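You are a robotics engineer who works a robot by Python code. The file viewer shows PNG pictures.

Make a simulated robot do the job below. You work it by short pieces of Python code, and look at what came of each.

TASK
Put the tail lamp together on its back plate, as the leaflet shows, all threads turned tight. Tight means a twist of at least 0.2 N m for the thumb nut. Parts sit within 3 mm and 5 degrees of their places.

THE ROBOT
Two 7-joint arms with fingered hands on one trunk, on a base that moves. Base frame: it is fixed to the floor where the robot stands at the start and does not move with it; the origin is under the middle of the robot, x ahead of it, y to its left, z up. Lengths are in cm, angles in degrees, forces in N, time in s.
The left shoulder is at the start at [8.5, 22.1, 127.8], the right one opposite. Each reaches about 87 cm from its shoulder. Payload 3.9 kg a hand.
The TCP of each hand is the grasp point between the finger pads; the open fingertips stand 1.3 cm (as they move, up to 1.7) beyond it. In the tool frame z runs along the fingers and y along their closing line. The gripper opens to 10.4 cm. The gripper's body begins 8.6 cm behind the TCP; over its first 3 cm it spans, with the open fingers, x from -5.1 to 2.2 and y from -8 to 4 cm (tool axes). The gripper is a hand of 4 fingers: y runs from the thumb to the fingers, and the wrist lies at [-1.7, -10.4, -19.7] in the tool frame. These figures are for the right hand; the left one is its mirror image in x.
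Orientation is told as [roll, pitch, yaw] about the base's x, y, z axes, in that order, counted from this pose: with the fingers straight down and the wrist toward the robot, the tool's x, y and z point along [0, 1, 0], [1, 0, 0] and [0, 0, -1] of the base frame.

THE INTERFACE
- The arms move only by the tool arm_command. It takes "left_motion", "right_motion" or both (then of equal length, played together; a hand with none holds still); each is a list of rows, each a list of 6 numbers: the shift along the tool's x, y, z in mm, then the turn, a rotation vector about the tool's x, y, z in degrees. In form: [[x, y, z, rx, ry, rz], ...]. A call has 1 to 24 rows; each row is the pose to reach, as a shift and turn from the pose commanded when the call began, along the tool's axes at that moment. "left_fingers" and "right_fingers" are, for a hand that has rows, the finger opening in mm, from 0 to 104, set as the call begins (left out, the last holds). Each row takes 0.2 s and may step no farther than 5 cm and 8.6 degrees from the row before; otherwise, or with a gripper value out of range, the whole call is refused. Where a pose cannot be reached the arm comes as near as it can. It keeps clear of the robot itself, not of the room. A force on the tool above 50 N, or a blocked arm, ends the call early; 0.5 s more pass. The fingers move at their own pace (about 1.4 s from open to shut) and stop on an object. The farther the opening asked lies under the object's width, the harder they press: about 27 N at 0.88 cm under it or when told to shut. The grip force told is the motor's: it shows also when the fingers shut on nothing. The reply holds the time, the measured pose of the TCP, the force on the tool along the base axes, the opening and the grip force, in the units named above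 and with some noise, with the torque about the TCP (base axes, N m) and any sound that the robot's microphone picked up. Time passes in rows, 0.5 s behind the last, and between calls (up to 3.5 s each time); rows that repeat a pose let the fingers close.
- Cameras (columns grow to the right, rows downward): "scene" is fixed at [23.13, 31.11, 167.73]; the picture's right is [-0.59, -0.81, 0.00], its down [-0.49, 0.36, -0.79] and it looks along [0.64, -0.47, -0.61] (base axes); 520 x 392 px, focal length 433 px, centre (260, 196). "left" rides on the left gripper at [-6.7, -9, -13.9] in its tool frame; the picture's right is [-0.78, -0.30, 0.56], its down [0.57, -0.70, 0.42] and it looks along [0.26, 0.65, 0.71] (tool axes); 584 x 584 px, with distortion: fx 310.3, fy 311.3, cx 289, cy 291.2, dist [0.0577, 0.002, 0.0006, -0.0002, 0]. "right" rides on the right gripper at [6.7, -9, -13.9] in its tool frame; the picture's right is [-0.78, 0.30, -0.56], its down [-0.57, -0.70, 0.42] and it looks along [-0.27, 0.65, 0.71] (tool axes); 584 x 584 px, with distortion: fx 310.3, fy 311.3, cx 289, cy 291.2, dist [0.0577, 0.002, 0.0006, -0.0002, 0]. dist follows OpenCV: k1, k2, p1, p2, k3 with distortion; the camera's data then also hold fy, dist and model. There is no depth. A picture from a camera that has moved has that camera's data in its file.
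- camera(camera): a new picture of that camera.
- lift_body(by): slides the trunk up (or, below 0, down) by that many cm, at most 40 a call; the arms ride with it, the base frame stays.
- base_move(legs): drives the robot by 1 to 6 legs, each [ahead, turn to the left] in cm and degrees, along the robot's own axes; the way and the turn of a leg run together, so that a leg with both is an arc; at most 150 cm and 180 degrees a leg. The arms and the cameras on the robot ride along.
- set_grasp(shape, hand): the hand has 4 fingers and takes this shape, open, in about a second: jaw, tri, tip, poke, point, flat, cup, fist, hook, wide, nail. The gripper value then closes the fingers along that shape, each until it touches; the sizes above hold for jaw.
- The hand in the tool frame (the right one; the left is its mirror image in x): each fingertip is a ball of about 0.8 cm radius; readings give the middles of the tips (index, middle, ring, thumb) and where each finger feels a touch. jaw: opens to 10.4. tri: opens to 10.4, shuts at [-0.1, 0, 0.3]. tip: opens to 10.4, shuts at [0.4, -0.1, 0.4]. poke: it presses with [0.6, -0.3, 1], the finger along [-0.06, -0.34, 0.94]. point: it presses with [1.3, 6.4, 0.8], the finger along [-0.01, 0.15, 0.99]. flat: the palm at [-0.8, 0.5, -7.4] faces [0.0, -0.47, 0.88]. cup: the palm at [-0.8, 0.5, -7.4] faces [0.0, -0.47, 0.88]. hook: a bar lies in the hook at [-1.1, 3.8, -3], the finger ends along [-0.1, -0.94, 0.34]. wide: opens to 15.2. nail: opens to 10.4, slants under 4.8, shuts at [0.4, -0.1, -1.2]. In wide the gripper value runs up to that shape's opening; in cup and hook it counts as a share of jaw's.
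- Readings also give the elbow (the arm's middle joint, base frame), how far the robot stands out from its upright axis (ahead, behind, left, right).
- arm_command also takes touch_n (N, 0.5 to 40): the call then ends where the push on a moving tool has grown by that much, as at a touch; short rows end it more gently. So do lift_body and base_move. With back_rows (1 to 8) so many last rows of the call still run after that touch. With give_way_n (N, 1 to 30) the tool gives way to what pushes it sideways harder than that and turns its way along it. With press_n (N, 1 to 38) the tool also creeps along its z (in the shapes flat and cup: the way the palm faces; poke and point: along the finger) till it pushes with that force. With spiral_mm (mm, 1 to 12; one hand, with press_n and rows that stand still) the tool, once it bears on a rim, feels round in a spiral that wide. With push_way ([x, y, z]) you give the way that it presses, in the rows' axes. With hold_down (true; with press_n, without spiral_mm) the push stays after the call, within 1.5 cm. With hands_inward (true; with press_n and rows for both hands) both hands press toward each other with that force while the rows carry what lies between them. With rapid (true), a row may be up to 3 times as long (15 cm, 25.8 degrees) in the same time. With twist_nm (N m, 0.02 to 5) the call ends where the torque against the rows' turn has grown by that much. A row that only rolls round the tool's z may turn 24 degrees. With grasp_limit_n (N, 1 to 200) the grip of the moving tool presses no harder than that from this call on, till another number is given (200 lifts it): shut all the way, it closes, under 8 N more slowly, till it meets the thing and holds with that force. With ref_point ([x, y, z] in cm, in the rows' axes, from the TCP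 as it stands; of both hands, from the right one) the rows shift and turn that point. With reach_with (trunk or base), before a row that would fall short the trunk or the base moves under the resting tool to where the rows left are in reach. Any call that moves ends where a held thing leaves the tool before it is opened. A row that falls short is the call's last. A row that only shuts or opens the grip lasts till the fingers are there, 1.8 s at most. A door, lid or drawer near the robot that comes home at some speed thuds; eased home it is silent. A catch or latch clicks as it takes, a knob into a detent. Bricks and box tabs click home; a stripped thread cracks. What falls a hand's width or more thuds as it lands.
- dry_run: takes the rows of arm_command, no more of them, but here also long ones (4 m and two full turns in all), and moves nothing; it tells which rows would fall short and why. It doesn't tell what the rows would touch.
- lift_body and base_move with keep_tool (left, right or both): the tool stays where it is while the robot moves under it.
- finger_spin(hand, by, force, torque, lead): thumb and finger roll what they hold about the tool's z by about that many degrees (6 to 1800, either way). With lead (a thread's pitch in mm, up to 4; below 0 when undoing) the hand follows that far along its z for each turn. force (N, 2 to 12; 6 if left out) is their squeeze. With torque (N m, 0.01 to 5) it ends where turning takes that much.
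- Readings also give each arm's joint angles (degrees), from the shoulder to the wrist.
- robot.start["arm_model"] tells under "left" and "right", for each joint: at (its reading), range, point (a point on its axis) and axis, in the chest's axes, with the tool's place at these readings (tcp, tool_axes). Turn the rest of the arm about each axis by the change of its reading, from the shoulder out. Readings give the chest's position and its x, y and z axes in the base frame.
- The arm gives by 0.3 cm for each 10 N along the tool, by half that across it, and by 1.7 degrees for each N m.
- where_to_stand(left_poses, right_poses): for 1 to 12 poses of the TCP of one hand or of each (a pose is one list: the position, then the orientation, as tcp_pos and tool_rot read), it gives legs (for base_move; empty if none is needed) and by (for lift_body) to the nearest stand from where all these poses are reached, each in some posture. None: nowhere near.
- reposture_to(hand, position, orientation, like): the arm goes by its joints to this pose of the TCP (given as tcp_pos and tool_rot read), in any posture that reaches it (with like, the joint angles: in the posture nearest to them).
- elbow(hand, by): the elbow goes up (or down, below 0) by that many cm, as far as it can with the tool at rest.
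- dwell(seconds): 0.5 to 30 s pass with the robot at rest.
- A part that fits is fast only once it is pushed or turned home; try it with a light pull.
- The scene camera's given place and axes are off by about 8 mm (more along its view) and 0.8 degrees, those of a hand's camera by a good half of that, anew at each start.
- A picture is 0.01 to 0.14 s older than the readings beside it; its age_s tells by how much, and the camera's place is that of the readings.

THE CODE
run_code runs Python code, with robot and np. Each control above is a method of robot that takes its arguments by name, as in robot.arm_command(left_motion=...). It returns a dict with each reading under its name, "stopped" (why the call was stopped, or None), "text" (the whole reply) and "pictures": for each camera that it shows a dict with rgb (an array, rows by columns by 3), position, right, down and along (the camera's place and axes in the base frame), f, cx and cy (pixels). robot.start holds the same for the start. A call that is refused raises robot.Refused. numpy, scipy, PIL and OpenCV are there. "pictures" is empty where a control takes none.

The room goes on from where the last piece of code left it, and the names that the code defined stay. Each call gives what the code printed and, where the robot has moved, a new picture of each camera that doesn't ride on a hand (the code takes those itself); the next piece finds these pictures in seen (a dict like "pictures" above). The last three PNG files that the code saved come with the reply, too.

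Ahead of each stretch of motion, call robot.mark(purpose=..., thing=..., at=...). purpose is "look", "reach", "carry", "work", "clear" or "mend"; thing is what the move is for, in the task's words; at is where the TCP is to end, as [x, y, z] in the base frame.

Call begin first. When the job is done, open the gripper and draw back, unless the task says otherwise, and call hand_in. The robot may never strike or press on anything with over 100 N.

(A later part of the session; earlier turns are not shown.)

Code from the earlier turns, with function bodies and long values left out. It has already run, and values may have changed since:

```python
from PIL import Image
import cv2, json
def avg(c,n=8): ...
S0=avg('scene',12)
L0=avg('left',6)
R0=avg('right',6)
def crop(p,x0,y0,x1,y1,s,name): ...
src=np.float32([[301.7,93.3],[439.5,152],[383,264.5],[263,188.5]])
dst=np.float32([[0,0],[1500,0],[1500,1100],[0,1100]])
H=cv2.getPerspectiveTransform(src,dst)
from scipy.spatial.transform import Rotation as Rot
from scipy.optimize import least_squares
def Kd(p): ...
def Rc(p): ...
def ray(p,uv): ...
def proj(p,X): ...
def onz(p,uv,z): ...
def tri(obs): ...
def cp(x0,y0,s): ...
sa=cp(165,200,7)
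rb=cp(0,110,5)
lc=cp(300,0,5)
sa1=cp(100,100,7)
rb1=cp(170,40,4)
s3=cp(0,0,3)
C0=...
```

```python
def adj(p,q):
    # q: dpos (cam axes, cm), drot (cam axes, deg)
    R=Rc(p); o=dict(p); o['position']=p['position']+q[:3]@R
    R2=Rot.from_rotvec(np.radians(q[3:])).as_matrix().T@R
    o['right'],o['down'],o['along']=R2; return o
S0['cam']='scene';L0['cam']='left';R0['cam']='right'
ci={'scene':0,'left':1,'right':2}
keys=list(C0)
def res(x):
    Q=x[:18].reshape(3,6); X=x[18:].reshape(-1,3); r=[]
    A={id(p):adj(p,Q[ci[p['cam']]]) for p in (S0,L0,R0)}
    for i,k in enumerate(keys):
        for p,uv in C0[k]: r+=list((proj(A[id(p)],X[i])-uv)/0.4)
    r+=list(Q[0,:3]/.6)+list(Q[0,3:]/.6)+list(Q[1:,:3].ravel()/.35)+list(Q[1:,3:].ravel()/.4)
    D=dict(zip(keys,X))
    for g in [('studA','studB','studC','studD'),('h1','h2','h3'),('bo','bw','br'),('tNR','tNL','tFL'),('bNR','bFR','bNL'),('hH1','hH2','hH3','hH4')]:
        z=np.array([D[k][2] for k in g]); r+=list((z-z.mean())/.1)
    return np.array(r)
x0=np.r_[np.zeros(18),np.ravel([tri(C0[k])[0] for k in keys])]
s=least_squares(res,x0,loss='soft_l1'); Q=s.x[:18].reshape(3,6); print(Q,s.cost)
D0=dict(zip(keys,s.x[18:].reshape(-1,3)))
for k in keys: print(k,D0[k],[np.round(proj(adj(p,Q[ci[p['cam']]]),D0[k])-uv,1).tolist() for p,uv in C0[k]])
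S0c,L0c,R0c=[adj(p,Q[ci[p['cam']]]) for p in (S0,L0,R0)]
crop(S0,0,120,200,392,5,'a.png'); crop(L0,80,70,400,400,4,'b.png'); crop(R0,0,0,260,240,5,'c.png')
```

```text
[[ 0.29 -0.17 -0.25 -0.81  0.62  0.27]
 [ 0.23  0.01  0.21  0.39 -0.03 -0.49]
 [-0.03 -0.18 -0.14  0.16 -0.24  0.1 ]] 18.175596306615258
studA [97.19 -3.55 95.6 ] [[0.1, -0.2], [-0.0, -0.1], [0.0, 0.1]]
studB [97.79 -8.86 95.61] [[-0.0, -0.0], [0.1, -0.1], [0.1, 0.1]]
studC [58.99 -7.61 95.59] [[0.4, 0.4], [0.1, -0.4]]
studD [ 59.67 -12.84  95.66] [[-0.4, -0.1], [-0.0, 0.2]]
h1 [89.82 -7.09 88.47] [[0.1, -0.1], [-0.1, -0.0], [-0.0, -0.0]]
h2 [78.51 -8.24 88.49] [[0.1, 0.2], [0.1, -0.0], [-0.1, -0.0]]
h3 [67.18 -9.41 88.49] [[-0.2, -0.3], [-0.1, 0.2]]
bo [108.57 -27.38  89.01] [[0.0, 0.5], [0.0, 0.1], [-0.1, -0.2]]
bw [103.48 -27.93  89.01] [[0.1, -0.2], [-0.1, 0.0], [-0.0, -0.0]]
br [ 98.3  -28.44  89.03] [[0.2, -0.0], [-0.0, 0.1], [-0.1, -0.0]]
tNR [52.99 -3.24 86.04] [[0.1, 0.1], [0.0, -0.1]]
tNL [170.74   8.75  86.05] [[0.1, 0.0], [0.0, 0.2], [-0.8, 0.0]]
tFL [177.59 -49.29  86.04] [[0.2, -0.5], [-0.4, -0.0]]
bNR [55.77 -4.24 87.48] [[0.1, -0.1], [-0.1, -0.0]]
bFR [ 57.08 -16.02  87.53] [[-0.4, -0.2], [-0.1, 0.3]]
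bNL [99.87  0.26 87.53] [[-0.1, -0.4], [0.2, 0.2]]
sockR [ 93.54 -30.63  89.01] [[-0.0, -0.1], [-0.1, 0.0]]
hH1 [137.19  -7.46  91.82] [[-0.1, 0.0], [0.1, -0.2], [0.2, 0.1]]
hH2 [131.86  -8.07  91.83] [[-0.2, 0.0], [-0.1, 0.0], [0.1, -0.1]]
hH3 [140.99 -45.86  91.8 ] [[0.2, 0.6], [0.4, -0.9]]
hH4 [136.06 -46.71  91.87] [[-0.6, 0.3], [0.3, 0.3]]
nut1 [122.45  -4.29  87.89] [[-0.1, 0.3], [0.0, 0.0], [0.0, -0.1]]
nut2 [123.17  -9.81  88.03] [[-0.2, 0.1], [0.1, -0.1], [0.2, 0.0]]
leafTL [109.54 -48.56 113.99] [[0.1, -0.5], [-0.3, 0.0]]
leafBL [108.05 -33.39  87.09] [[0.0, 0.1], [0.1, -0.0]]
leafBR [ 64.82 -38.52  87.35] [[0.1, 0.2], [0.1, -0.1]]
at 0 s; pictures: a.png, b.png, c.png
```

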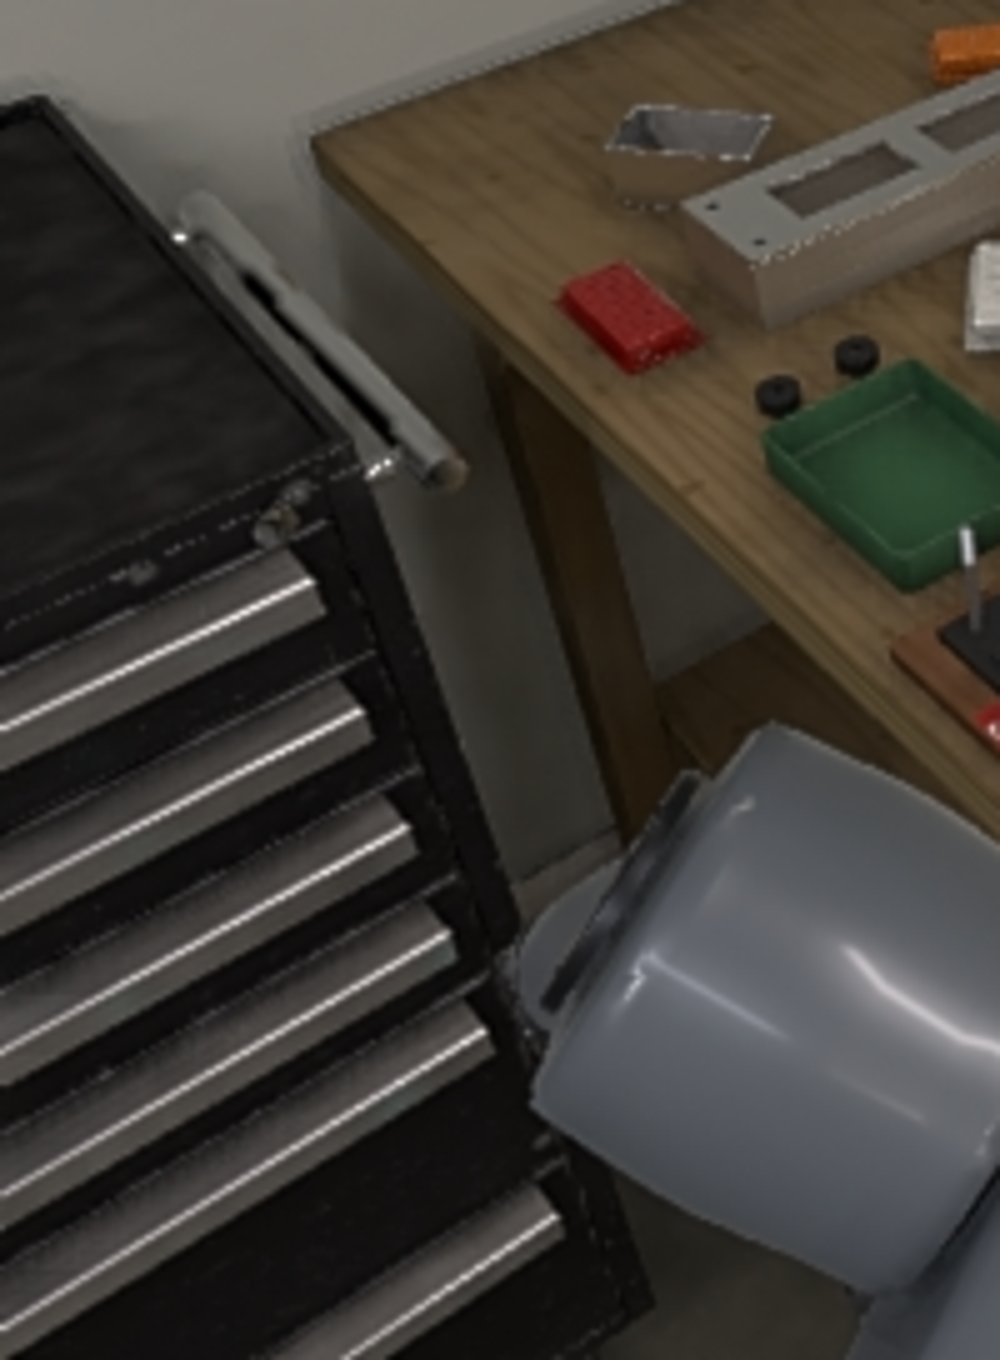

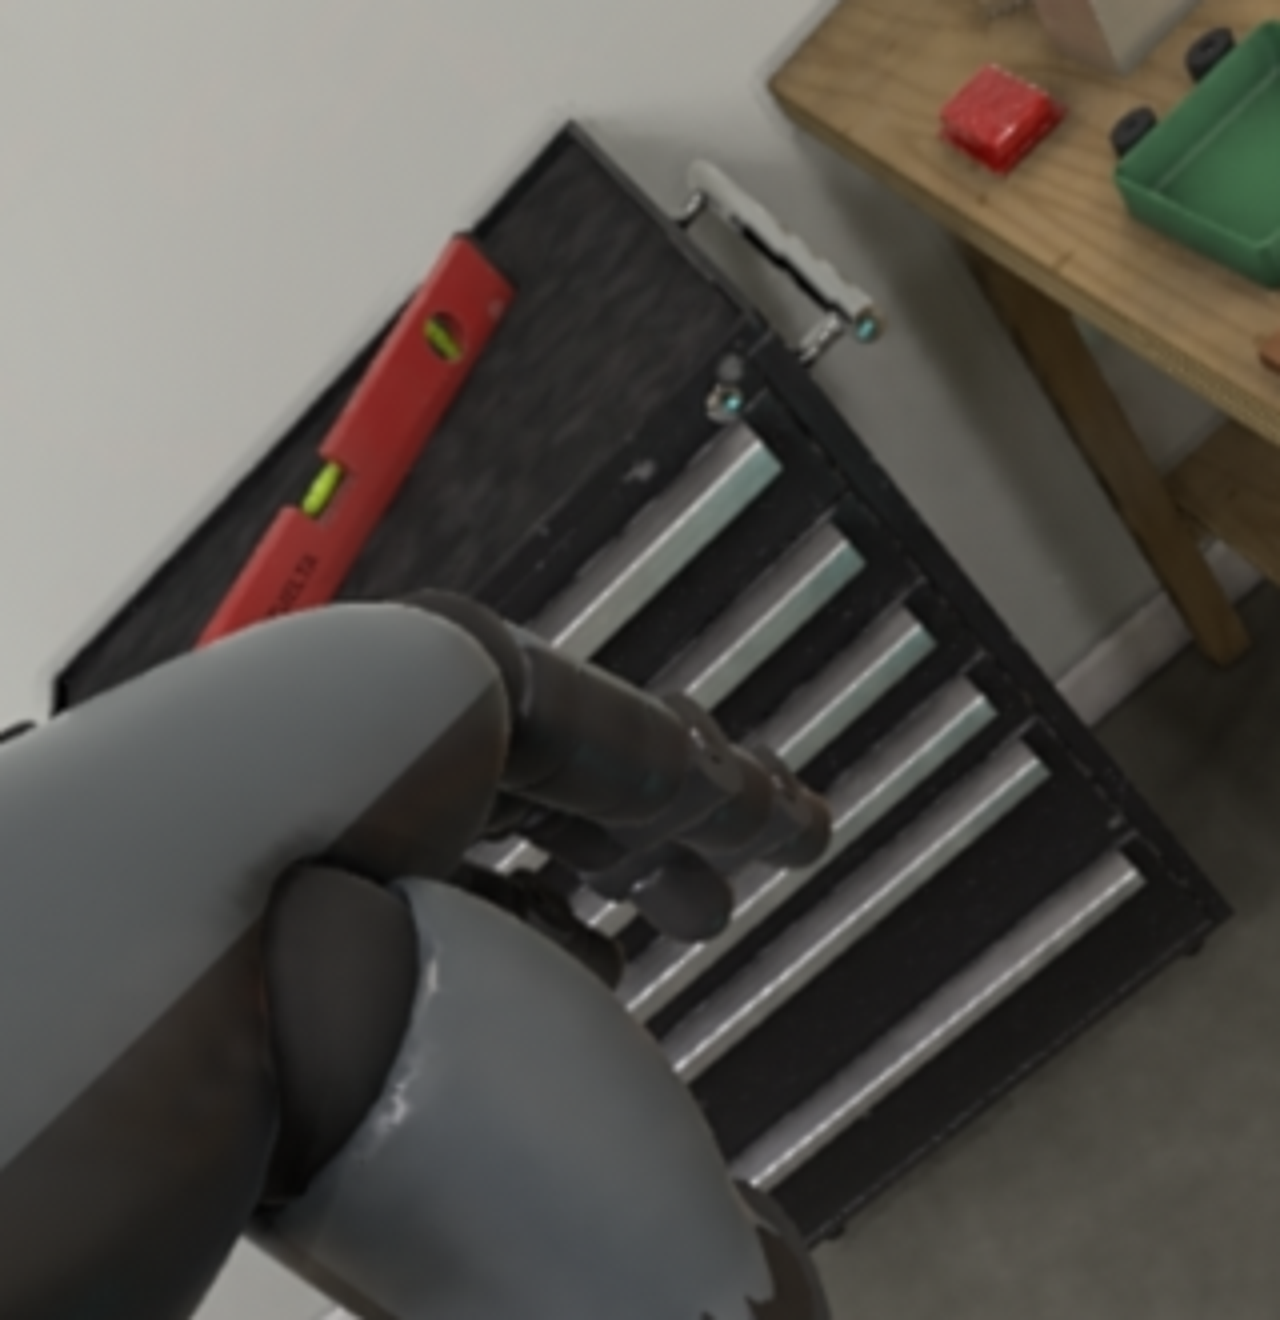

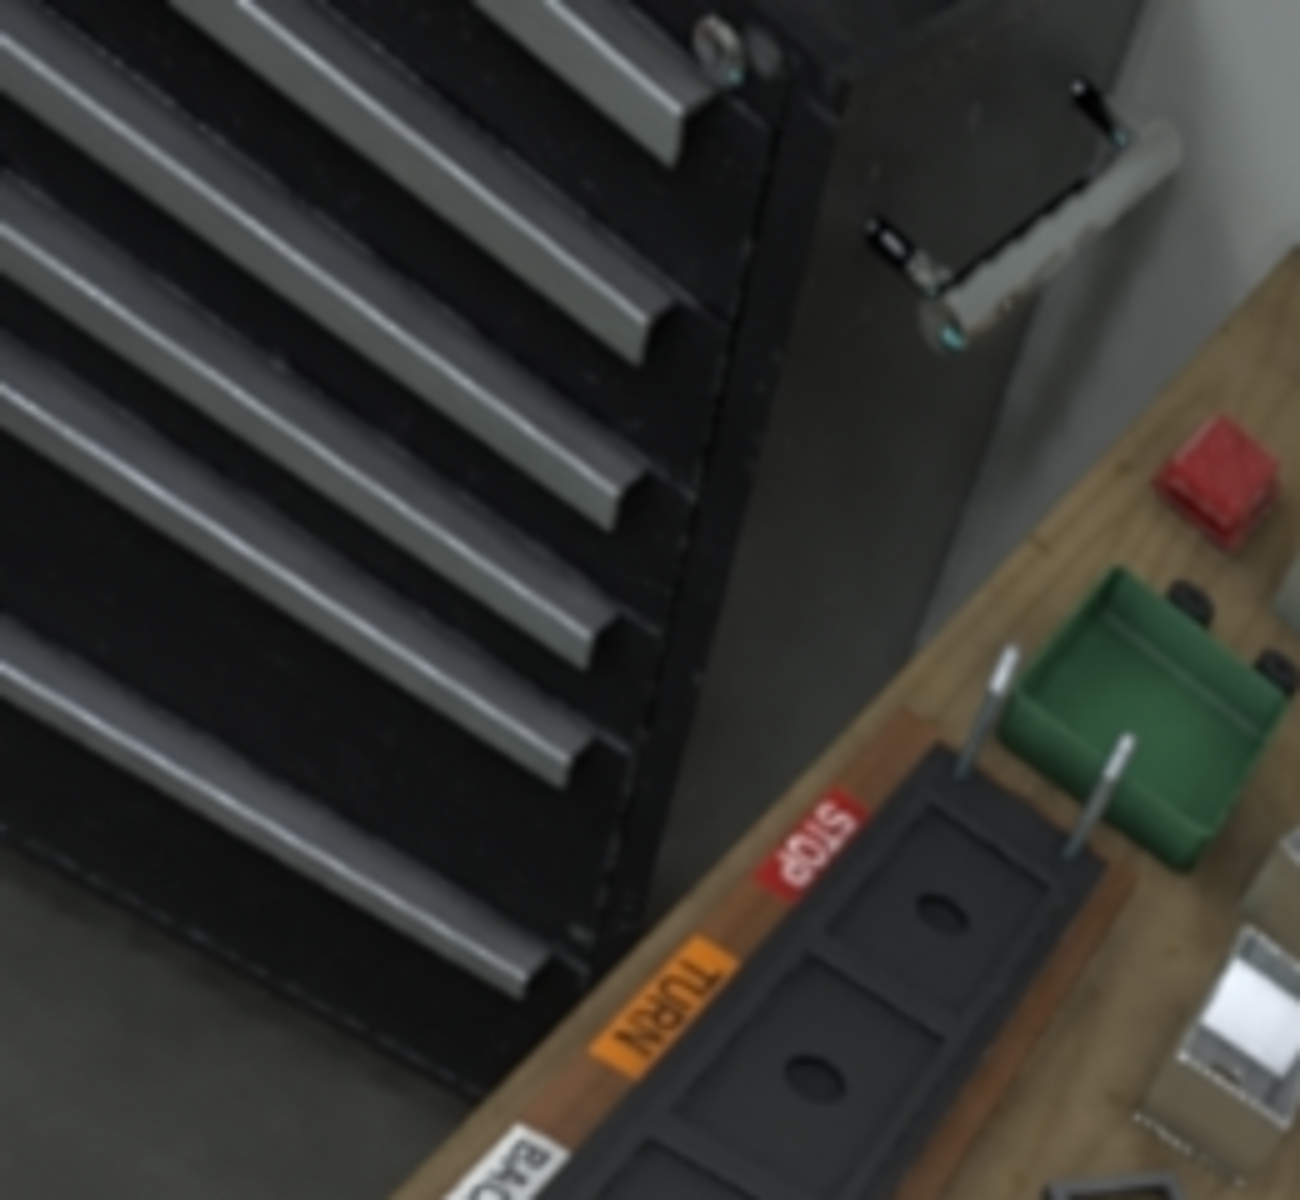

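```python
sA=cp(0,120,5); lB=cp(80,70,4); rC=cp(0,0,5)
for k,o in {'chestTopFront':[(S0c,sA(348,440)),(L0c,lB(765,318))],'chestTopBack':[(S0c,sA(42,97)),(L0c,lB(572,122))],'chestBotFront':[(S0c,sA(655,1305)),(L0c,lB(1233,910))],
 'handle':[(S0c,sA(445,472)),(L0c,lB(865,325)),(R0c,rC(943,330))],'drawer1':[(S0c,sA(327,615)),(L0c,lB(782,468)),(R0c,rC(672,165))],'leg':[(S0c,sA(490,345)),(L0c,lB(955,240))]}.items(): print(k,*tri(o))
print('leg foot',onz(L0c,lB(1222,665),0),onz(L0c,lB(1252,645),0))
print('far right corner',onz(S0c,s3(1362,730),86.04))
print('right leg',onz(R0c,[55,410],0),onz(R0c,[72,416],0))
def topview(p,z,x0,x1,y0,y1,s=10,name=None,grid=10):
    # picture right = -x , picture down = +y  (as seen from the bench front)
    xs=np.arange(x1,x0,-1/s); ys=np.arange(y0,y1,1/s); XX,YY=np.meshgrid(xs,ys)
    Pw=np.c_[XX.ravel(),YY.ravel(),np.full(XX.size,z)]
    Xc=(Pw-p['position'])@Rc(p).T; K,d=Kd(p); n=Xc[:,:2]/np.maximum(Xc[:,2:],1e-3); r2=(n**2).sum(1)
    f=1+d[0]*r2+d[1]*r2**2
    u=n[:,0]*f+2*d[2]*n[:,0]*n[:,1]+d[3]*(r2+2*n[:,0]**2); v=n[:,1]*f+d[2]*(r2+2*n[:,1]**2)+2*d[3]*n[:,0]*n[:,1]
    mx=(K[0,0]*u+K[0,2]).reshape(XX.shape).astype(np.float32); my=(K[1,1]*v+K[1,2]).reshape(XX.shape).astype(np.float32)
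    im=cv2.remap(p['rgb'],mx,my,cv2.INTER_CUBIC)
    if grid:
        ov=im.copy()
        for x in np.arange(np.ceil(x0/grid)*grid,x1,grid):
            c=int(round((x1-x)*s)); cv2.line(ov,(c,0),(c,im.shape[0]),(0,255,255),1); cv2.putText(im,'%g'%x,(c+2,14),0,.5,(255,255,0),1);cv2.putText(ov,'%g'%x,(c+2,14),0,.5,(255,255,0),1)
        for y in np.arange(np.ceil(y0/grid)*grid,y1,grid):
            c=int(round((y-y0)*s)); cv2.line(ov,(0,c),(im.shape[1],c),(0,255,255),1); cv2.putText(im,'%g'%y,(2,c-2),0,.5,(255,255,0),1);cv2.putText(ov,'%g'%y,(2,c-2),0,.5,(255,255,0),1)
        im=cv2.addWeighted(im,.7,ov,.3,0)
    if name: Image.fromarray(im).save(name)
    return im
topview(S0c,86.5,45,185,-70,20,11,'a.png')
print(robot.where_to_stand(left_poses=[[150,-45,88,0,0,-84]],right_poses=[[67,-9.4,92,0,0,-84]]))
```

```text
chestTopFront [125.25  18.83  93.29] [[-0.4, 0.7], [0.2, -0.9]]
chestTopBack [169.67  23.97  95.26] [[-0.1, 0.1], [0.0, -0.2]]
chestBotFront [124.89  18.51   5.01] [[-0.2, -0.4], [0.3, 0.3]]
handle [128.68  14.09  86.35] [[-0.5, 0.4], [0.8, -0.2], [0.1, -0.6]]
drawer1 [118.13  23.31  88.78] [[-0.3, -0.4], [0.2, -0.3], [-0.5, 0.3]]
leg [168.67   1.98  65.17] [[-1.0, 1.3], [0.5, -1.7]]
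leg foot [159.93   2.1    0.  ] [159.73  -2.23   0.  ]
far right corner [ 59.09 -61.14  86.04]
right leg [56.88 -9.23  0.  ] [ 57.29 -14.61   0.  ]
{'stopped': None, 'text': 'legs: None\nby: None', 'legs': None, 'by': None, 'pictures': {}}
at 0 s; pictures: scene, a.png
```

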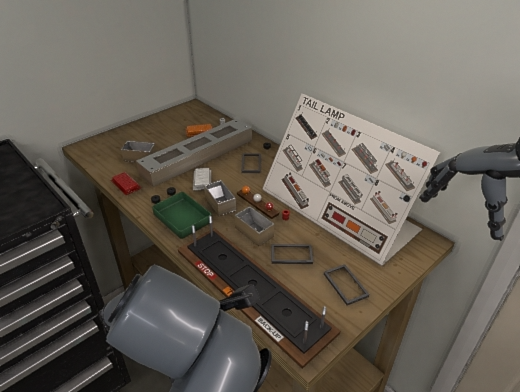

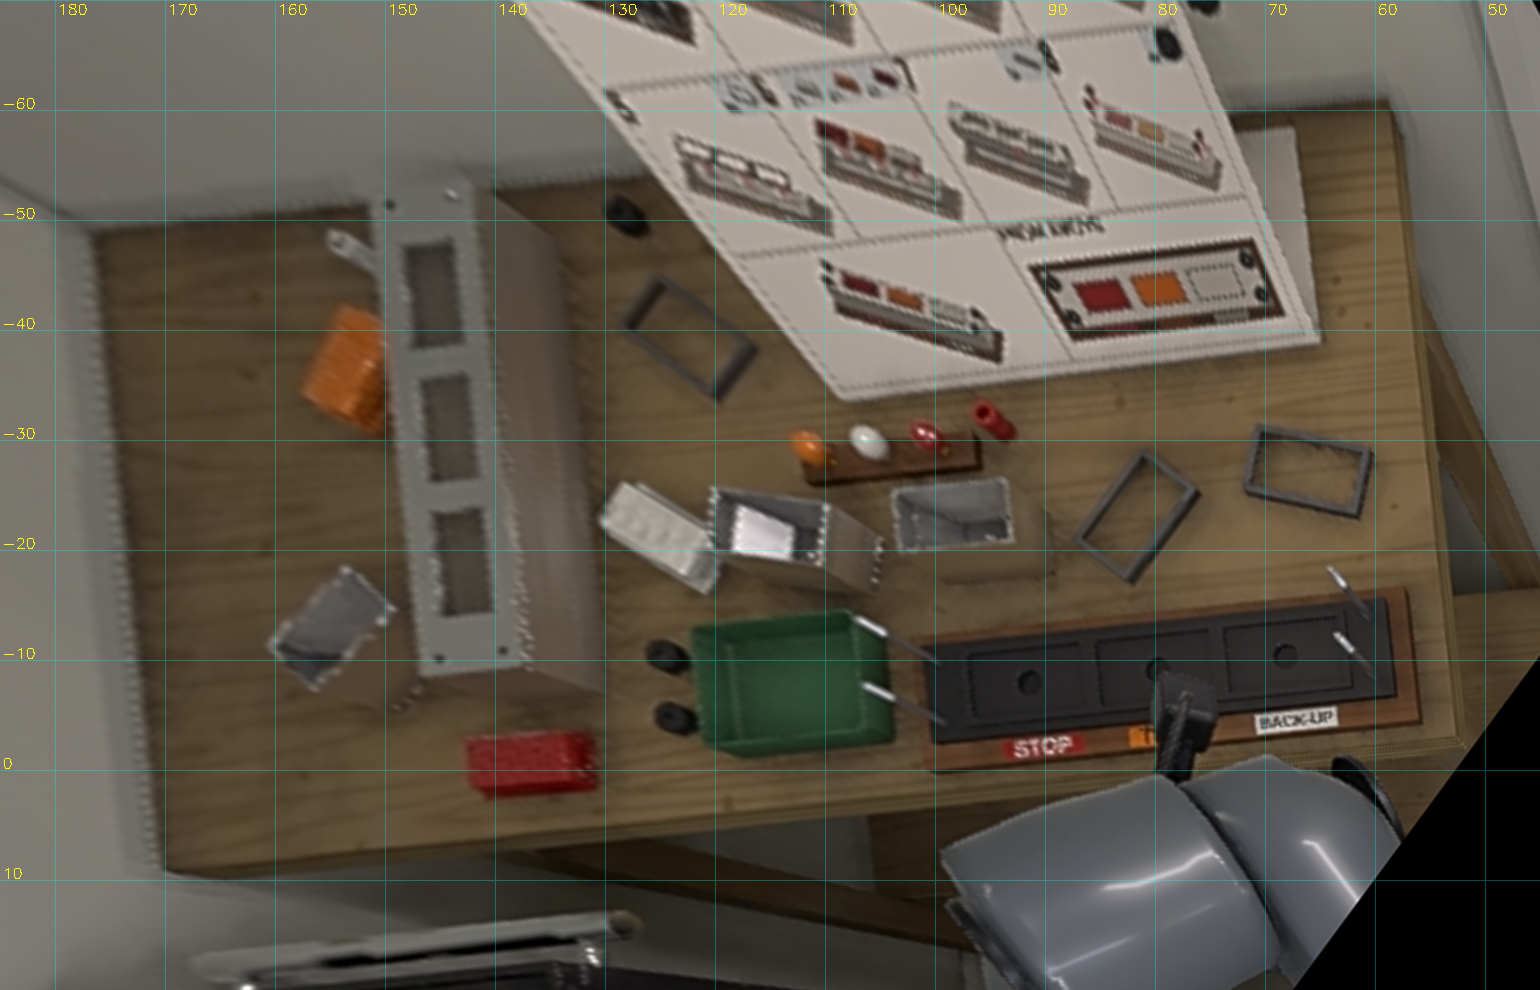

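```python
def legs_end(legs,st=(0,0,0)):
    x,y,h=st
    for a,t in legs:
        h0=np.radians(h);tt=np.radians(t)
        if abs(t)<1e-6: x+=a*np.cos(h0);y+=a*np.sin(h0)
        else: x+=a/tt*(np.sin(h0+tt)-np.sin(h0)); y+=-a/tt*(np.cos(h0+tt)-np.cos(h0))
        h+=t
    return np.array([x,y,h])
def wts(**k):
    r=robot.where_to_stand(**k)
    return (r['legs'],r['by'],None if r['legs'] is None else legs_end(r['legs'],(-.17,.09,-.1)))
for yaw in (-90,-60,-30):
  for pos in ([151,-44,88],[127,-50,87],[151,-10,90],[135,-27,90],[78,-8,92]):
    print(yaw,pos,wts(left_poses=[pos+[0,0,yaw]]))
```

```text
-90 [151, -44, 88] (None, None, None)
-90 [127, -50, 87] ([[0.0, 14.0], [92.77, 0.0], [0.0, -104.0]], -20.0, array([ 89.88,  22.38, -90.1 ]))
-90 [151, -10, 90] ([[0.0, 14.0], [92.77, 0.0], [0.0, -74.0]], 0.0, array([ 89.88,  22.38, -60.1 ]))
-90 [135, -27, 90] ([[0.0, 14.0], [92.77, 0.0], [0.0, -74.0]], 0.0, array([ 89.88,  22.38, -60.1 ]))
-90 [78, -8, 92] ([[0.0, -33.7], [27.04, 0.0], [0.0, 33.7]], 0.0, array([ 22.3 , -14.95,  -0.1 ]))
-60 [151, -44, 88] ([[0.0, 14.0], [92.77, 0.0], [0.0, -104.0]], -20.0, array([ 89.88,  22.38, -90.1 ]))
-60 [127, -50, 87] (None, None, None)
-60 [151, -10, 90] ([[0.0, 15.3], [85.51, 0.0], [0.0, -75.3]], -10.0, array([ 82.35,  22.51, -60.1 ]))
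-60 [135, -27, 90] ([[0.0, 15.3], [85.51, 0.0], [0.0, -75.3]], -10.0, array([ 82.35,  22.51, -60.1 ]))
-60 [78, -8, 92] ([[22.5, 0.0]], 0.0, array([22.33,  0.05, -0.1 ]))
-30 [151, -44, 88] ([[0.0, 14.0], [92.77, 0.0], [0.0, -104.0]], -20.0, array([ 89.88,  22.38, -90.1 ]))
-30 [127, -50, 87] (None, None, None)
-30 [151, -10, 90] ([[0.0, 15.3], [85.51, 0.0], [0.0, -75.3]], 0.0, array([ 82.35,  22.51, -60.1 ]))
-30 [135, -27, 90] ([[0.0, 15.3], [85.51, 0.0], [0.0, -75.3]], -10.0, array([ 82.35,  22.51, -60.1 ]))
-30 [78, -8, 92] ([[0.0, -26.6], [16.77, 0.0], [0.0, 26.6]], 0.0, array([14.81, -7.45, -0.1 ]))
at 0 s; pictures: scene
```

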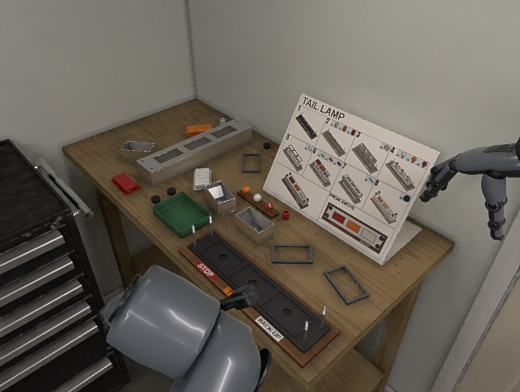

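```python
AM=robot.start['arm_model']
R_ZERO=np.array([[0,1,0],[1,0,0],[0,0,-1.]]).T
def Rrpy(rpy): return Rot.from_euler('xyz',rpy,degrees=True).as_matrix()@R_ZERO
def rpy_of(R): return Rot.from_matrix(R@R_ZERO.T).as_euler('xyz',degrees=True)
def rod(a,t):
    K=np.array([[0,-a[2],a[1]],[a[2],0,-a[0]],[-a[1],a[0],0]]); return np.eye(3)+np.sin(t)*K+(1-np.cos(t))*K@K
AMn={h:dict(at=np.array(m['at']),pt=np.array(m['point']),ax=np.array(m['axis'])/np.linalg.norm(m['axis'],axis=1)[:,None],tcp=np.array(m['tcp']),R=Rot.from_matrix(np.array(m['tool_axes']).T).as_matrix(),rng=np.array(m['range'])) for h,m in AM.items()}
def fk(h,q,full=False):
    m=AMn[h]; R=np.eye(3); t=np.zeros(3); pts=[];axs=[]
    for i in range(7):
        pts.append(R@m['pt'][i]+t); axs.append(R@m['ax'][i])
        Ri=rod(m['ax'][i],np.radians(q[i]-m['at'][i])); t=t+R@(m['pt'][i]-Ri@m['pt'][i]); R=R@Ri
    p=R@m['tcp']+t; Rt=R@m['R']
    return (p,Rt,np.array(pts),np.array(axs)) if full else (p,Rt)
def ik(h,p,R,q0,it=60,null=0.05,margin=2):
    m=AMn[h]; q=np.array(q0,float); lo=m['rng'][:,0]+margin; hi=m['rng'][:,1]-margin; mid=(lo+hi)/2; half=(hi-lo)/2
    for k in range(it):
        pp,RR,pts,axs=fk(h,q,True)
        e=np.r_[p-pp,20*Rot.from_matrix(R@RR.T).as_rotvec()]
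        J=np.vstack([np.cross(axs,pp-pts).T,20*axs.T])
        Jp=J.T@np.linalg.inv(J@J.T+1.0*np.eye(6))
        dq=Jp@e
        if k<it-10:
            g=-((q-mid)/half)**5*null*3; dq+=(np.eye(7)-Jp@J)@g
        n=np.abs(dq).max()
        if n>.3: dq*=.3/n
        q=np.clip(q+np.degrees(dq),lo,hi)
    pp,RR=fk(h,q); return q,np.linalg.norm(p-pp)+20*np.linalg.norm(Rot.from_matrix(R@RR.T).as_rotvec())
def Rz(d): return Rot.from_euler('z',d,degrees=True).as_matrix()
def ikw(h,pos,rpy,st,lift,q0=None):
    Rb=Rz(st[2]); c=np.array([st[0],st[1],127.2+lift])
    return ik(h,Rb.T@(np.array(pos,float)-c),Rb.T@Rrpy(rpy),AMn[h]['at'] if q0 is None else q0)
for i in range(4):
    p=robot.camera(camera='left')['pictures']['left']; print(p['position'],np.round(p['along'],4).tolist(),p['age_s'])
np.set_printoptions(precision=1)
for st in [(89,24,-90),(89,24,-100),(89,24,-84)]:
  for lift in (-20,-10,0):
    print(st,lift)
    for nm,pos,rp in [('wsock',[151,-44,88.5],[0,0,-55]),('wsock tilt',[151,-44,88.5],[0,-15,-55]),('nut',[127,-50,87.5],[0,0,-80]),('lensO',[151,-35,87.5],[0,0,-55]),('h3',[67,-9.4,91],[0,0,-84]),('h3',[67,-9.4,91],[0,0,-130]),('h1',[90,-7,91],[0,0,-84]),('h1',[90,-7,105],[0,0,-84])]:
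        q,e=ikw('left',pos,rp,st,lift); print('   ',nm,rp,q,round(e,2))
```

```text
[ 47.52  15.23 131.33] [0.6493, 0.2641, -0.7132] 0.045
[ 47.52  15.23 131.33] [0.6493, 0.2641, -0.7132] 0.045
[ 47.52  15.23 131.33] [0.6493, 0.2641, -0.7132] 0.045
[ 47.52  15.23 131.33] [0.6493, 0.2641, -0.7132] 0.045
(89, 24, -90) -20
    wsock [0, 0, -55] [ 51.7  67.4 -37.5  55.1  56.7 -62.6  33.2] 0.0
    wsock tilt [0, -15, -55] [ 34.7  72.8 -30.7  73.   40.3 -50.5  51. ] 0.0
    nut [0, 0, -80] [ 56.1  59.5 -45.7  74.4  56.1 -63.7  35.9] 0.0
    lensO [0, 0, -55] [ 23.8  86.  -25.   84.1  62.7 -59.3  45.2] 0.0
    h3 [0, 0, -84] [124.8   9.6 -87.1 112.5  83.7 -85.2 135.2] 0.0
    h3 [0, 0, -130] [ 96.8  20.5 -80.3 123.5  54.6 -77.   89.5] 0.0
    h1 [0, 0, -84] [  93.5   57.6  -79.7  142.    65.5 -101.6  131.8] 22.29
    h1 [0, 0, -84] [126.9  67.4 -67.8 142.  106.9 -90.3 118.9] 10.43
(89, 24, -90) -10
    wsock [0, 0, -55] [ 45.8  60.7 -38.3  49.2  53.1 -52.5  34.4] 0.0
    wsock tilt [0, -15, -55] [ 30.4  64.7 -33.3  65.4  31.1 -41.1  56.2] 0.0
    nut [0, 0, -80] [ 48.7  53.2 -46.4  68.9  49.3 -54.6  36.8] 0.0
    lensO [0, 0, -55] [ 20.   77.7 -29.1  79.5  53.8 -50.7  48.4] 0.0
    h3 [0, 0, -84] [105.3   1.3 -93.5 109.1  65.  -90.8 138.7] 0.0
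    h3 [0, 0, -130] [ 76.5  14.1 -87.1 118.5  34.1 -79.7  85.3] 0.0
    h1 [0, 0, -84] [  48.4   37.5  -86.9  142.    14.1 -113.   111.4] 5.71
    h1 [0, 0, -84] [105.9  62.9 -74.7 142.   80.9 -94.9 129.4] 21.32
(89, 24, -90) 0
    wsock [0, 0, -55] [ 52.8  48.4 -56.5  23.6  67.1 -36.1  27. ] 0.0
    wsock tilt [0, -15, -55] [ 31.5  53.3 -37.   48.3  22.1 -29.   59.9] 0.0
    nut [0, 0, -80] [ 45.9  44.  -49.4  55.2  45.3 -43.2  35.4] 0.0
    lensO [0, 0, -55] [ 20.8  67.  -34.9  68.   46.1 -41.6  49.3] 0.0
    h3 [0, 0, -84] [  65.5   -4.8  -95.    96.7   29.2 -102.8  123.3] 0.0
    h3 [0, 0, -130] [ 52.8   9.4 -89.8 107.5  14.2 -77.1  74.2] 0.0
    h1 [0, 0, -84] [ -7.6  20.1 -69.2 130.  -35.4 -95.8  66.6] 0.0
    h1 [0, 0, -84] [  69.4   45.1  -86.6  142.    37.3 -113.   126.1] 15.28
(89, 24, -100) -20
    wsock [0, 0, -55] [ 29.4  82.7 -24.4  64.2  63.7 -60.1  36.2] 0.0
    wsock tilt [0, -15, -55] [  6.9  86.9 -13.8  79.2  46.4 -45.   57.3] 0.0
    nut [0, 0, -80] [ 39.8  75.5 -35.1  84.5  59.6 -62.1  39.3] 0.0
    lensO [0, 0, -55] [-12.2  80.5  16.1  86.7  58.  -64.1  40.2] 0.0
    h3 [0, 0, -84] [124.3  18.6 -90.9 119.3  86.5 -85.8 140.9] 0.0
    h3 [0, 0, -130] [ 93.9  30.8 -80.7 130.7  54.  -80.9  94.6] 0.0
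    h1 [0, 0, -84] [  68.8   75.1  -62.4  142.    63.1 -111.5  130.2] 34.65
    h1 [0, 0, -84] [123.8  79.2 -61.9 142.  114.  -95.9 121.1] 15.6
(89, 24, -100) -10
    wsock [0, 0, -55] [ 26.   76.1 -29.8  59.9  60.  -49.7  39.3] 0.0
    wsock tilt [0, -15, -55] [  9.6  79.5 -25.6  72.6  35.2 -35.8  66.6] 0.0
    nut [0, 0, -80] [ 33.3  68.3 -37.2  79.7  51.6 -53.1  41.3] 0.0
    lensO [0, 0, -55] [-11.3  80.9  -1.   83.3  55.4 -48.9  47.9] 0.0
    h3 [0, 0, -84] [104.2  10.8 -95.9 116.1  67.1 -92.4 145.2] 0.0
    h3 [0, 0, -130] [ 71.5  23.8 -85.8 125.3  31.3 -84.9  88.8] 0.0
    h1 [0, 0, -84] [-27.8  -1.9 -64.2 140.8 -57.4 -98.3  40.3] 0.0
    h1 [0, 0, -84] [  84.    79.7  -54.4  142.    84.4 -103.1  128.2] 30.72
(89, 24, -100) 0
    wsock [0, 0, -55] [ 28.8  64.1 -33.9  44.8  56.1 -39.7  36. ] 0.0
    wsock tilt [0, -15, -55] [ 13.3  64.6 -27.5  57.3  22.7 -27.9  67.4] 0.0
    nut [0, 0, -80] [ 31.4  58.9 -41.5  68.   45.1 -42.9  41.6] 0.0
    lensO [0, 0, -55] [ -0.5  78.  -24.7  73.7  50.5 -35.2  55.9] 0.0
    h3 [0, 0, -84] [  60.9    4.6  -92.4  103.4   27.1 -107.9  126.6] 0.0
    h3 [0, 0, -130] [ 46.9  18.2 -86.2 113.7  10.  -81.5  76.2] 0.0
    h1 [0, 0, -84] [-19.7  20.3 -62.4 133.8 -42.5 -92.7  66. ] 0.0
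    h1 [0, 0, -84] [  56.8   57.   -83.9  142.    29.  -113.   125.7] 21.32
(89, 24, -84) -20
    wsock [0, 0, -55] [ 62.   56.5 -42.9  45.6  54.7 -61.8  30.2] 0.0
    wsock tilt [0, -15, -55] [ 45.8  63.5 -37.   67.1  37.8 -51.4  48.2] 0.0
    nut [0, 0, -80] [ 63.6  49.1 -50.   66.2  55.4 -63.1  33.2] 0.0
    lensO [0, 0, -55] [ 38.8  76.6 -34.4  79.9  58.2 -62.7  43.1] 0.0
    h3 [0, 0, -84] [125.6   4.4 -84.9 108.6  82.3 -84.5 131.8] 0.0
    h3 [0, 0, -130] [ 98.9  14.7 -79.9 119.5  55.4 -74.3  86.6] 0.0
    h1 [0, 0, -84] [ 99.9  49.5 -82.9 142.   65.5 -96.9 130.6] 16.72
    h1 [0, 0, -84] [127.   60.9 -68.9 142.  103.2 -88.  117.1] 7.08
(89, 24, -84) -10
    wsock [0, 0, -55] [ 57.   49.8 -44.5  37.4  53.  -50.9  30.1] 0.0
    wsock tilt [0, -15, -55] [ 40.9  56.3 -39.2  59.   30.  -41.3  52.9] 0.0
    nut [0, 0, -80] [ 56.6  43.2 -50.9  60.   49.6 -53.7  33.5] 0.0
    lensO [0, 0, -55] [ 32.5  69.1 -36.   74.9  50.5 -53.8  45.5] 0.0
    h3 [0, 0, -84] [106.8  -4.2 -92.3 105.1  64.1 -89.3 135.1] 0.0
    h3 [0, 0, -130] [ 79.6   8.5 -87.8 114.6  35.9 -76.4  83.3] 0.0
    h1 [0, 0, -84] [  58.5   34.3  -90.   142.    21.6 -113.   114.9] 5.06
    h1 [0, 0, -84] [110.4  54.4 -78.1 142.   78.9 -91.3 128.2] 16.2
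(89, 24, -84) 0
    wsock [0, 0, -55] [ 62.6  46.9 -93.3  29.4  89.5 -29.4  36.6] 2.5
    wsock tilt [0, -15, -55] [ 41.9  44.8 -43.5  39.1  23.4 -27.2  56.4] 0.0
    nut [0, 0, -80] [ 54.5  33.2 -54.2  43.2  48.4 -41.1  30.3] 0.0
    lensO [0, 0, -55] [ 31.2  59.2 -40.1  62.6  44.3 -43.5  45.7] 0.0
    h3 [0, 0, -84] [ 67.4 -10.4 -96.3  92.7  29.9 -99.9 120.8] 0.0
    h3 [0, 0, -130] [ 55.8   4.1 -91.7 103.8  16.7 -74.3  72.7] 0.0
    h1 [0, 0, -84] [  0.7  20.  -73.9 127.9 -29.9 -97.4  68.6] 0.0
    h1 [0, 0, -84] [  77.3   39.8  -88.7  142.    41.3 -109.1  126.1] 11.94
at 0 s; pictures: none, as the robot has not moved
```

```python
def feas(h,pos,rp,st,lift):
    best=None
    for q0 in ([AMn[h]['at'], [20,45,-45,100,30,-70,70]] if h=='left' else [AMn[h]['at'],[20,45,45,100,-30,70,-150]]):
        q,e=ikw(h,pos,rp,st,lift,q0)
        m=AMn[h]['rng']; mg=min((q-m[:,0]).min(),(m[:,1]-q).min(),q[3]-20)
        if e<.1 and (best is None or mg>best): best=mg
    return best
T=[('left','wsock',[151,-44,88.5],-55),('left','nut',[127,-50,87.5],-80),('left','lensO',[150,-35,87.5],-25),('left','gasC',[122,-39,87.5],-128),('left','hous',[136.5,-27,90],6),('left','hous2',[136.5,-27,90],-174),('left','refl3',[148.5,-11,89],-43),
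('left','h1',[90,-7,92],-84),('left','h1up',[90,-7,102],-84),('left','h2up',[78.5,-8,104],-84),('left','h3up',[67,-9.4,102],-84),('right','h1up',[90,-7,102],-84),('right','h3up',[67,-9.4,102],-84),('right','gasB',[81.5,-23,87.5],-38),('right','rsock',[93.5,-30.6,88.5],-84)]
for st in [(89,25,-84),(89,25,-96),(89,30,-96),(88,36,-84)]:
    print(st,' lifts -15,-5,5,15')
    for h,nm,pos,yaw in T:
        print('   ',h,nm,[None if (m:=feas(h,pos,[0,0,yaw],st,l)) is None else int(m) for l in (-15,-5,5,15)])
```

```text
(89, 25, -84)  lifts -15,-5,5,15
    left wsock [15, None, None, None]
    left nut [39, 27, None, None]
    left lensO [40, 44, 24, None]
    left gasC [53, 59, 45, None]
    left hous [14, 16, 19, 31]
    left hous2 [21, 26, 26, None]
    left refl3 [20, 27, 39, 52]
    left h1 [None, 14, 23, 38]
    left h1up [None, None, 14, 23]
    left h2up [12, 10, 16, 19]
    left h3up [29, 24, 16, 11]
    right h1up [4, None, 6, 17]
    right h3up [None, None, None, 4]
    right gasB [None, 5, 32, 27]
    right rsock [42, 34, 25, 20]
(89, 25, -96)  lifts -15,-5,5,15
    left wsock [35, 24, None, None]
    left nut [55, 47, 28, None]
    left lensO [45, 51, 39, 1]
    left gasC [47, 53, 58, 34]
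    left hous [16, 20, 22, 30]
    left hous2 [22, 28, 32, None]
    left refl3 [17, 24, 29, 31]
    left h1 [5, 8, 17, 33]
    left h1up [None, 5, 8, 17]
    left h2up [4, 2, 10, 20]
    left h3up [28, 27, 17, 14]
    right h1up [11, 9, 13, 22]
    right h3up [3, None, None, 9]
    right gasB [None, None, 21, 23]
    right rsock [49, 40, 33, 27]
(89, 30, -96)  lifts -15,-5,5,15
    left wsock [None, None, None, None]
    left nut [34, 21, None, None]
    left lensO [43, 39, 16, None]
    left gasC [54, 56, 40, None]
    left hous [16, 19, 22, 33]
    left hous2 [19, 24, 12, None]
    left refl3 [23, 30, 32, 41]
    left h1 [None, 11, 20, 36]
    left h1up [None, None, 11, 20]
    left h2up [9, 7, 13, 17]
    left h3up [28, 27, 18, 16]
    right h1up [18, 16, 19, 20]
    right h3up [9, 5, 8, 14]
    right gasB [None, None, None, None]
    right rsock [51, 44, 35, 10]
(88, 36, -84)  lifts -15,-5,5,15
    left wsock [None, None, None, None]
    left nut [None, None, None, None]
    left lensO [None, None, None, None]
    left gasC [0, None, None, None]
    left hous [16, 20, 17, None]
    left hous2 [None, None, None, None]
    left refl3 [37, 43, 55, 48]
    left h1 [6, 14, 27, 42]
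    left h1up [4, 6, 14, 27]
    left h2up [24, 23, 21, 22]
    left h3up [31, 27, 20, 13]
    right h1up [19, 16, 20, 18]
    right h3up [15, 11, 12, 16]
    right gasB [None, None, None, None]
    right rsock [52, 46, 34, 4]
at 0 s; pictures: none, as the robot has not moved
```

```python
np.set_printoptions(precision=2)
LAST=robot.start
def show(r,hs=('left','right')):
    global LAST; LAST=r
    print('t',r['clock'],'stopped:',r['stopped'],'base',r.get('robot x, y, heading'),'chest',r.get('chest position'))
    for h in hs:
        print(' ',h,r[h+'_tcp_pos'],r[h+'_tool_rot'],'F',r[h+'_wrist_force'],'T',r[h+'_ft_torque'],'gap',r[h+'_finger_gap'],'gf',r[h+'_gripper_force'],'q',r[h+'_joint angles'],'elb',r[h+'_elbow'])
    known=set(robot.start.keys())
    for k in r:
        if k not in known: print('  +',k,r[k])
def plan3(a,r1,xt,yt,ht):
    al=np.radians(a); h=np.radians(ht)
    p1=np.array([r1*np.sin(al),r1*(1-np.cos(al))])
    A=np.array([[np.cos(al),np.sin(al)-np.sin(h)],[np.sin(al),-np.cos(al)+np.cos(h)]])
    L,r2=np.linalg.solve(A,np.array([xt,yt])-p1); return [[r1*al,a],[L,0],[r2*(al-h),ht-a]],r2
lg,r2=plan3(40,15,88,26,-92); print(lg,r2,legs_end(lg))
first=[lg[0],lg[1],[r2*np.radians(55),-55]]; print(legs_end(first))
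robot.mark(purpose='reach',thing='sockets (stand in front of the bench)',at=[108,-31,117])
r=robot.base_move(legs=[[float(a),float(b)] for a,b in first]); show(r); print(r['text'])
def snap(c,n=4):
    p=avg(c,n); p['cam']=c; return p
L1=snap('left');R1=snap('right');S1=snap('scene'); print(S1['position'])
Image.fromarray(np.hstack([L1['rgb'],R1['rgb']])).resize((1752,876),Image.BICUBIC).save('a.png')
```

```text
[[np.float64(10.471975511965978), 40], [np.float64(59.72822109331036), 0], [np.float64(45.740196746481296), -132]] 19.85394111872271 [ 88.  26. -92.]
[ 73.3   45.87 -15.  ]
t 7.9 stopped: None base [73.54, 46.1, -15.0] chest [73.41, 46.26, 127.17]
  left [133.72, 52.97, 117.24] [-0.2, 0.0, -15.0] F [-0.5, 0.1, -0.6] T [-0.01, -0.02, 0.0] gap 10.37 gf 0.1 q [45.8, 72.6, -30.0, 126.4, 60.3, -85.6, 56.7] elb [108.12, 86.06, 124.73]
  right [111.63, 9.04, 123.15] [0.0, 0.0, -15.0] F [-0.5, 0.4, -0.3] T [0.01, 0.01, -0.02] gap 10.35 gf 0.0 q [24.4, 93.0, 5.6, 119.0, -93.9, 83.3, -143.5] elb [73.33, -6.34, 130.89]
clock: 7.9
left_tcp_pos: [133.72, 52.97, 117.24]
left_tool_rot: [-0.2, 0.0, -15.0]
left_wrist_force: [-0.5, 0.1, -0.6]
left_ft_torque: [-0.01, -0.02, 0.0]
left_finger_gap: 10.37
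left_gripper_force: 0.1
left_shape: jaw
left_fingertips: [[-1.19, 5.88, 0.34], [1.02, 6.03, 0.34], [3.6, 6.03, 0.01], [-0.02, -6.0, 0.06]]
left_joint angles: [45.8, 72.6, -30.0, 126.4, 60.3, -85.6, 56.7]
left_elbow: [108.12, 86.06, 124.73]
right_tcp_pos: [111.63, 9.04, 123.15]
right_tool_rot: [0.0, 0.0, -15.0]
right_wrist_force: [-0.5, 0.4, -0.3]
right_ft_torque: [0.01, 0.01, -0.02]
right_finger_gap: 10.35
right_gripper_force: 0.0
right_shape: jaw
right_fingertips: [[1.08, 5.84, 0.36], [-1.16, 6.06, 0.4], [-3.55, 6.08, -0.03], [0.02, -5.97, 0.13]]
right_joint angles: [24.4, 93.0, 5.6, 119.0, -93.9, 83.3, -143.5]
right_elbow: [73.33, -6.34, 130.89]
trunk travel left (down, up): [-72.5, 21.5]
robot x, y, heading: [73.54, 46.1, -15.0]
stands out: [64.2, 23.6, 54.6, 57.2]
chest position: [73.41, 46.26, 127.17]
chest axes: [[0.9659, -0.2589, 0.0003], [0.2589, 0.9659, -0.0008], [-0.0001, 0.0008, 1.0]]
[ 23.13  31.11 167.73]
at 8 s; pictures: scene, a.png
```

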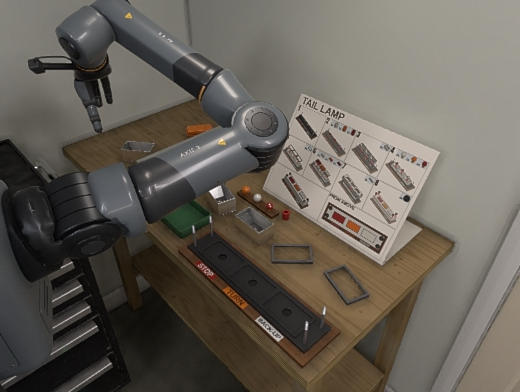

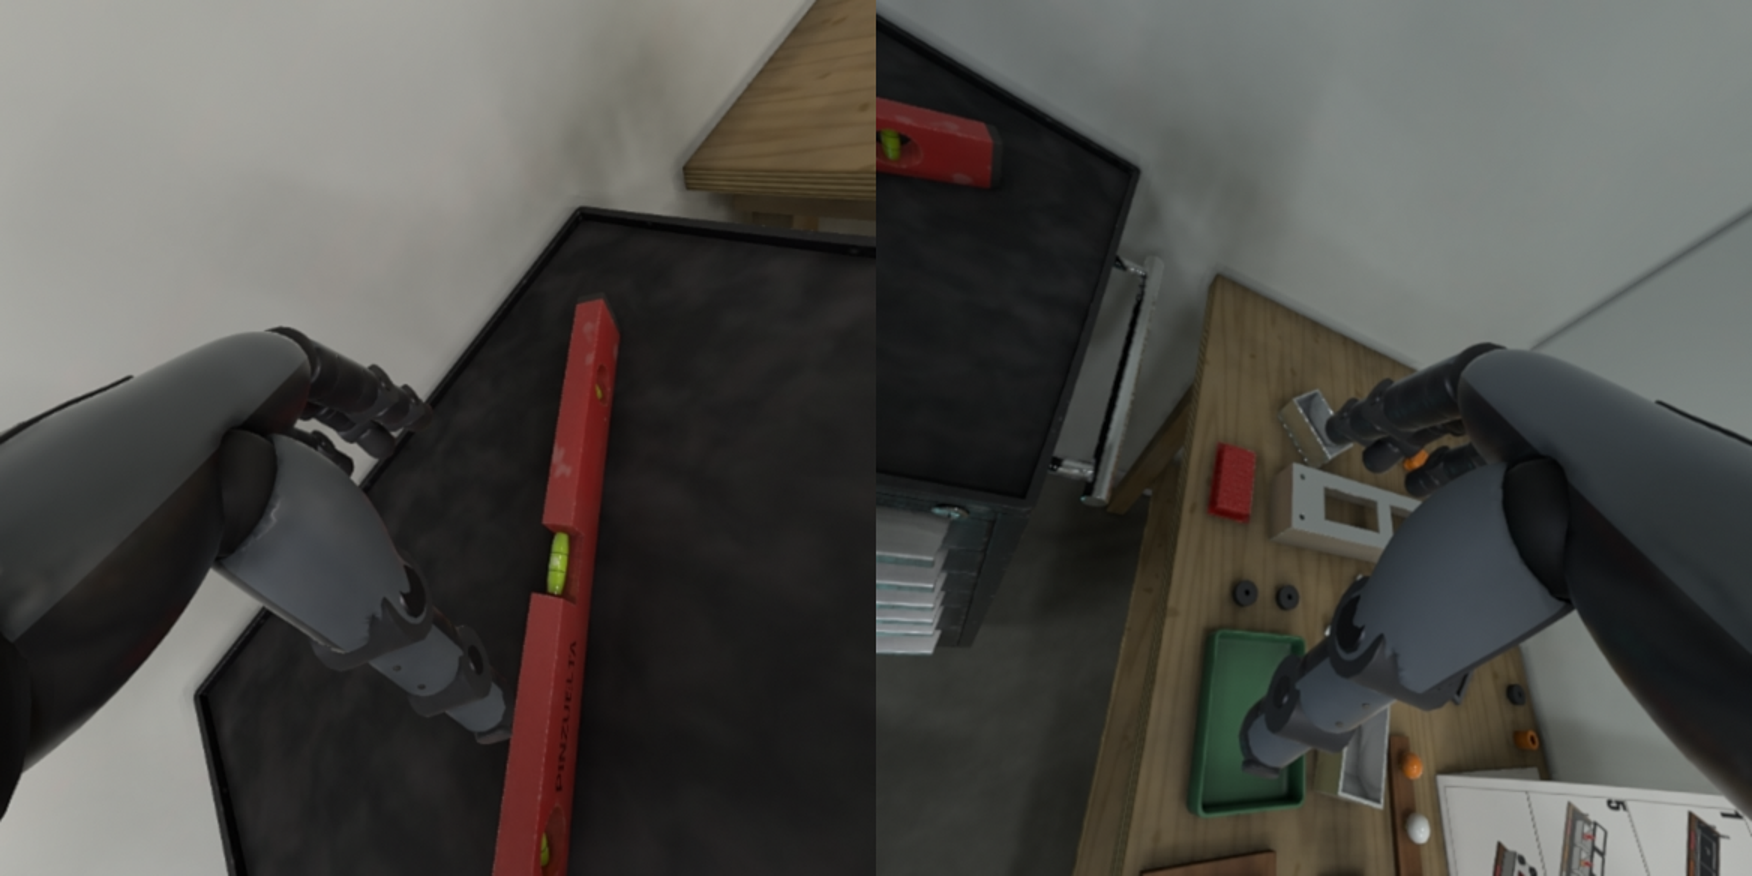

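```python
R1c=adj(R1,Q[2]); print('orange socket',onz(R1c,[433,493],87.8),'nut',onz(R1c,[426.5,462.5],87))
print(legs_end([[26.9,-77]],(73.5,46.15,-15)))
r=robot.base_move(legs=[[26.9,-77]]); show(r); print(r['stands out'])
L2=snap('left');R2=snap('right');S2=snap('scene')
crop(L2,0,0,584,584,2.5,'a.png');crop(R2,0,0,584,584,2.5,'b.png')
```

```text
orange socket [110.28 -51.04  87.8 ] nut [115.85 -51.65  87.  ]
[ 88.32  26.12 -92.  ]
t 12.3 stopped: None base [88.53, 25.73, -93.2] chest [88.37, 25.92, 127.15]
  left [107.09, -31.82, 117.3] [-0.1, 0.0, -93.2] F [-1.0, 0.4, -0.5] T [0.0, 0.01, -0.03] gap 10.37 gf 0.1 q [45.7, 72.6, -30.0, 126.5, 60.3, -85.6, 56.8] elb [134.39, 0.61, 124.69]
  right [59.47, -19.1, 123.13] [0.0, 0.0, -93.2] F [-0.1, 0.0, 0.2] T [-0.02, 0.02, -0.01] gap 10.35 gf 0.1 q [24.3, 93.1, 5.7, 119.1, -93.9, 83.2, -143.5] elb [37.21, 15.36, 130.89]
  + cut short leg 1
[64.2, 23.5, 54.5, 57.3]
at 12 s; pictures: scene, a.png, b.png
```

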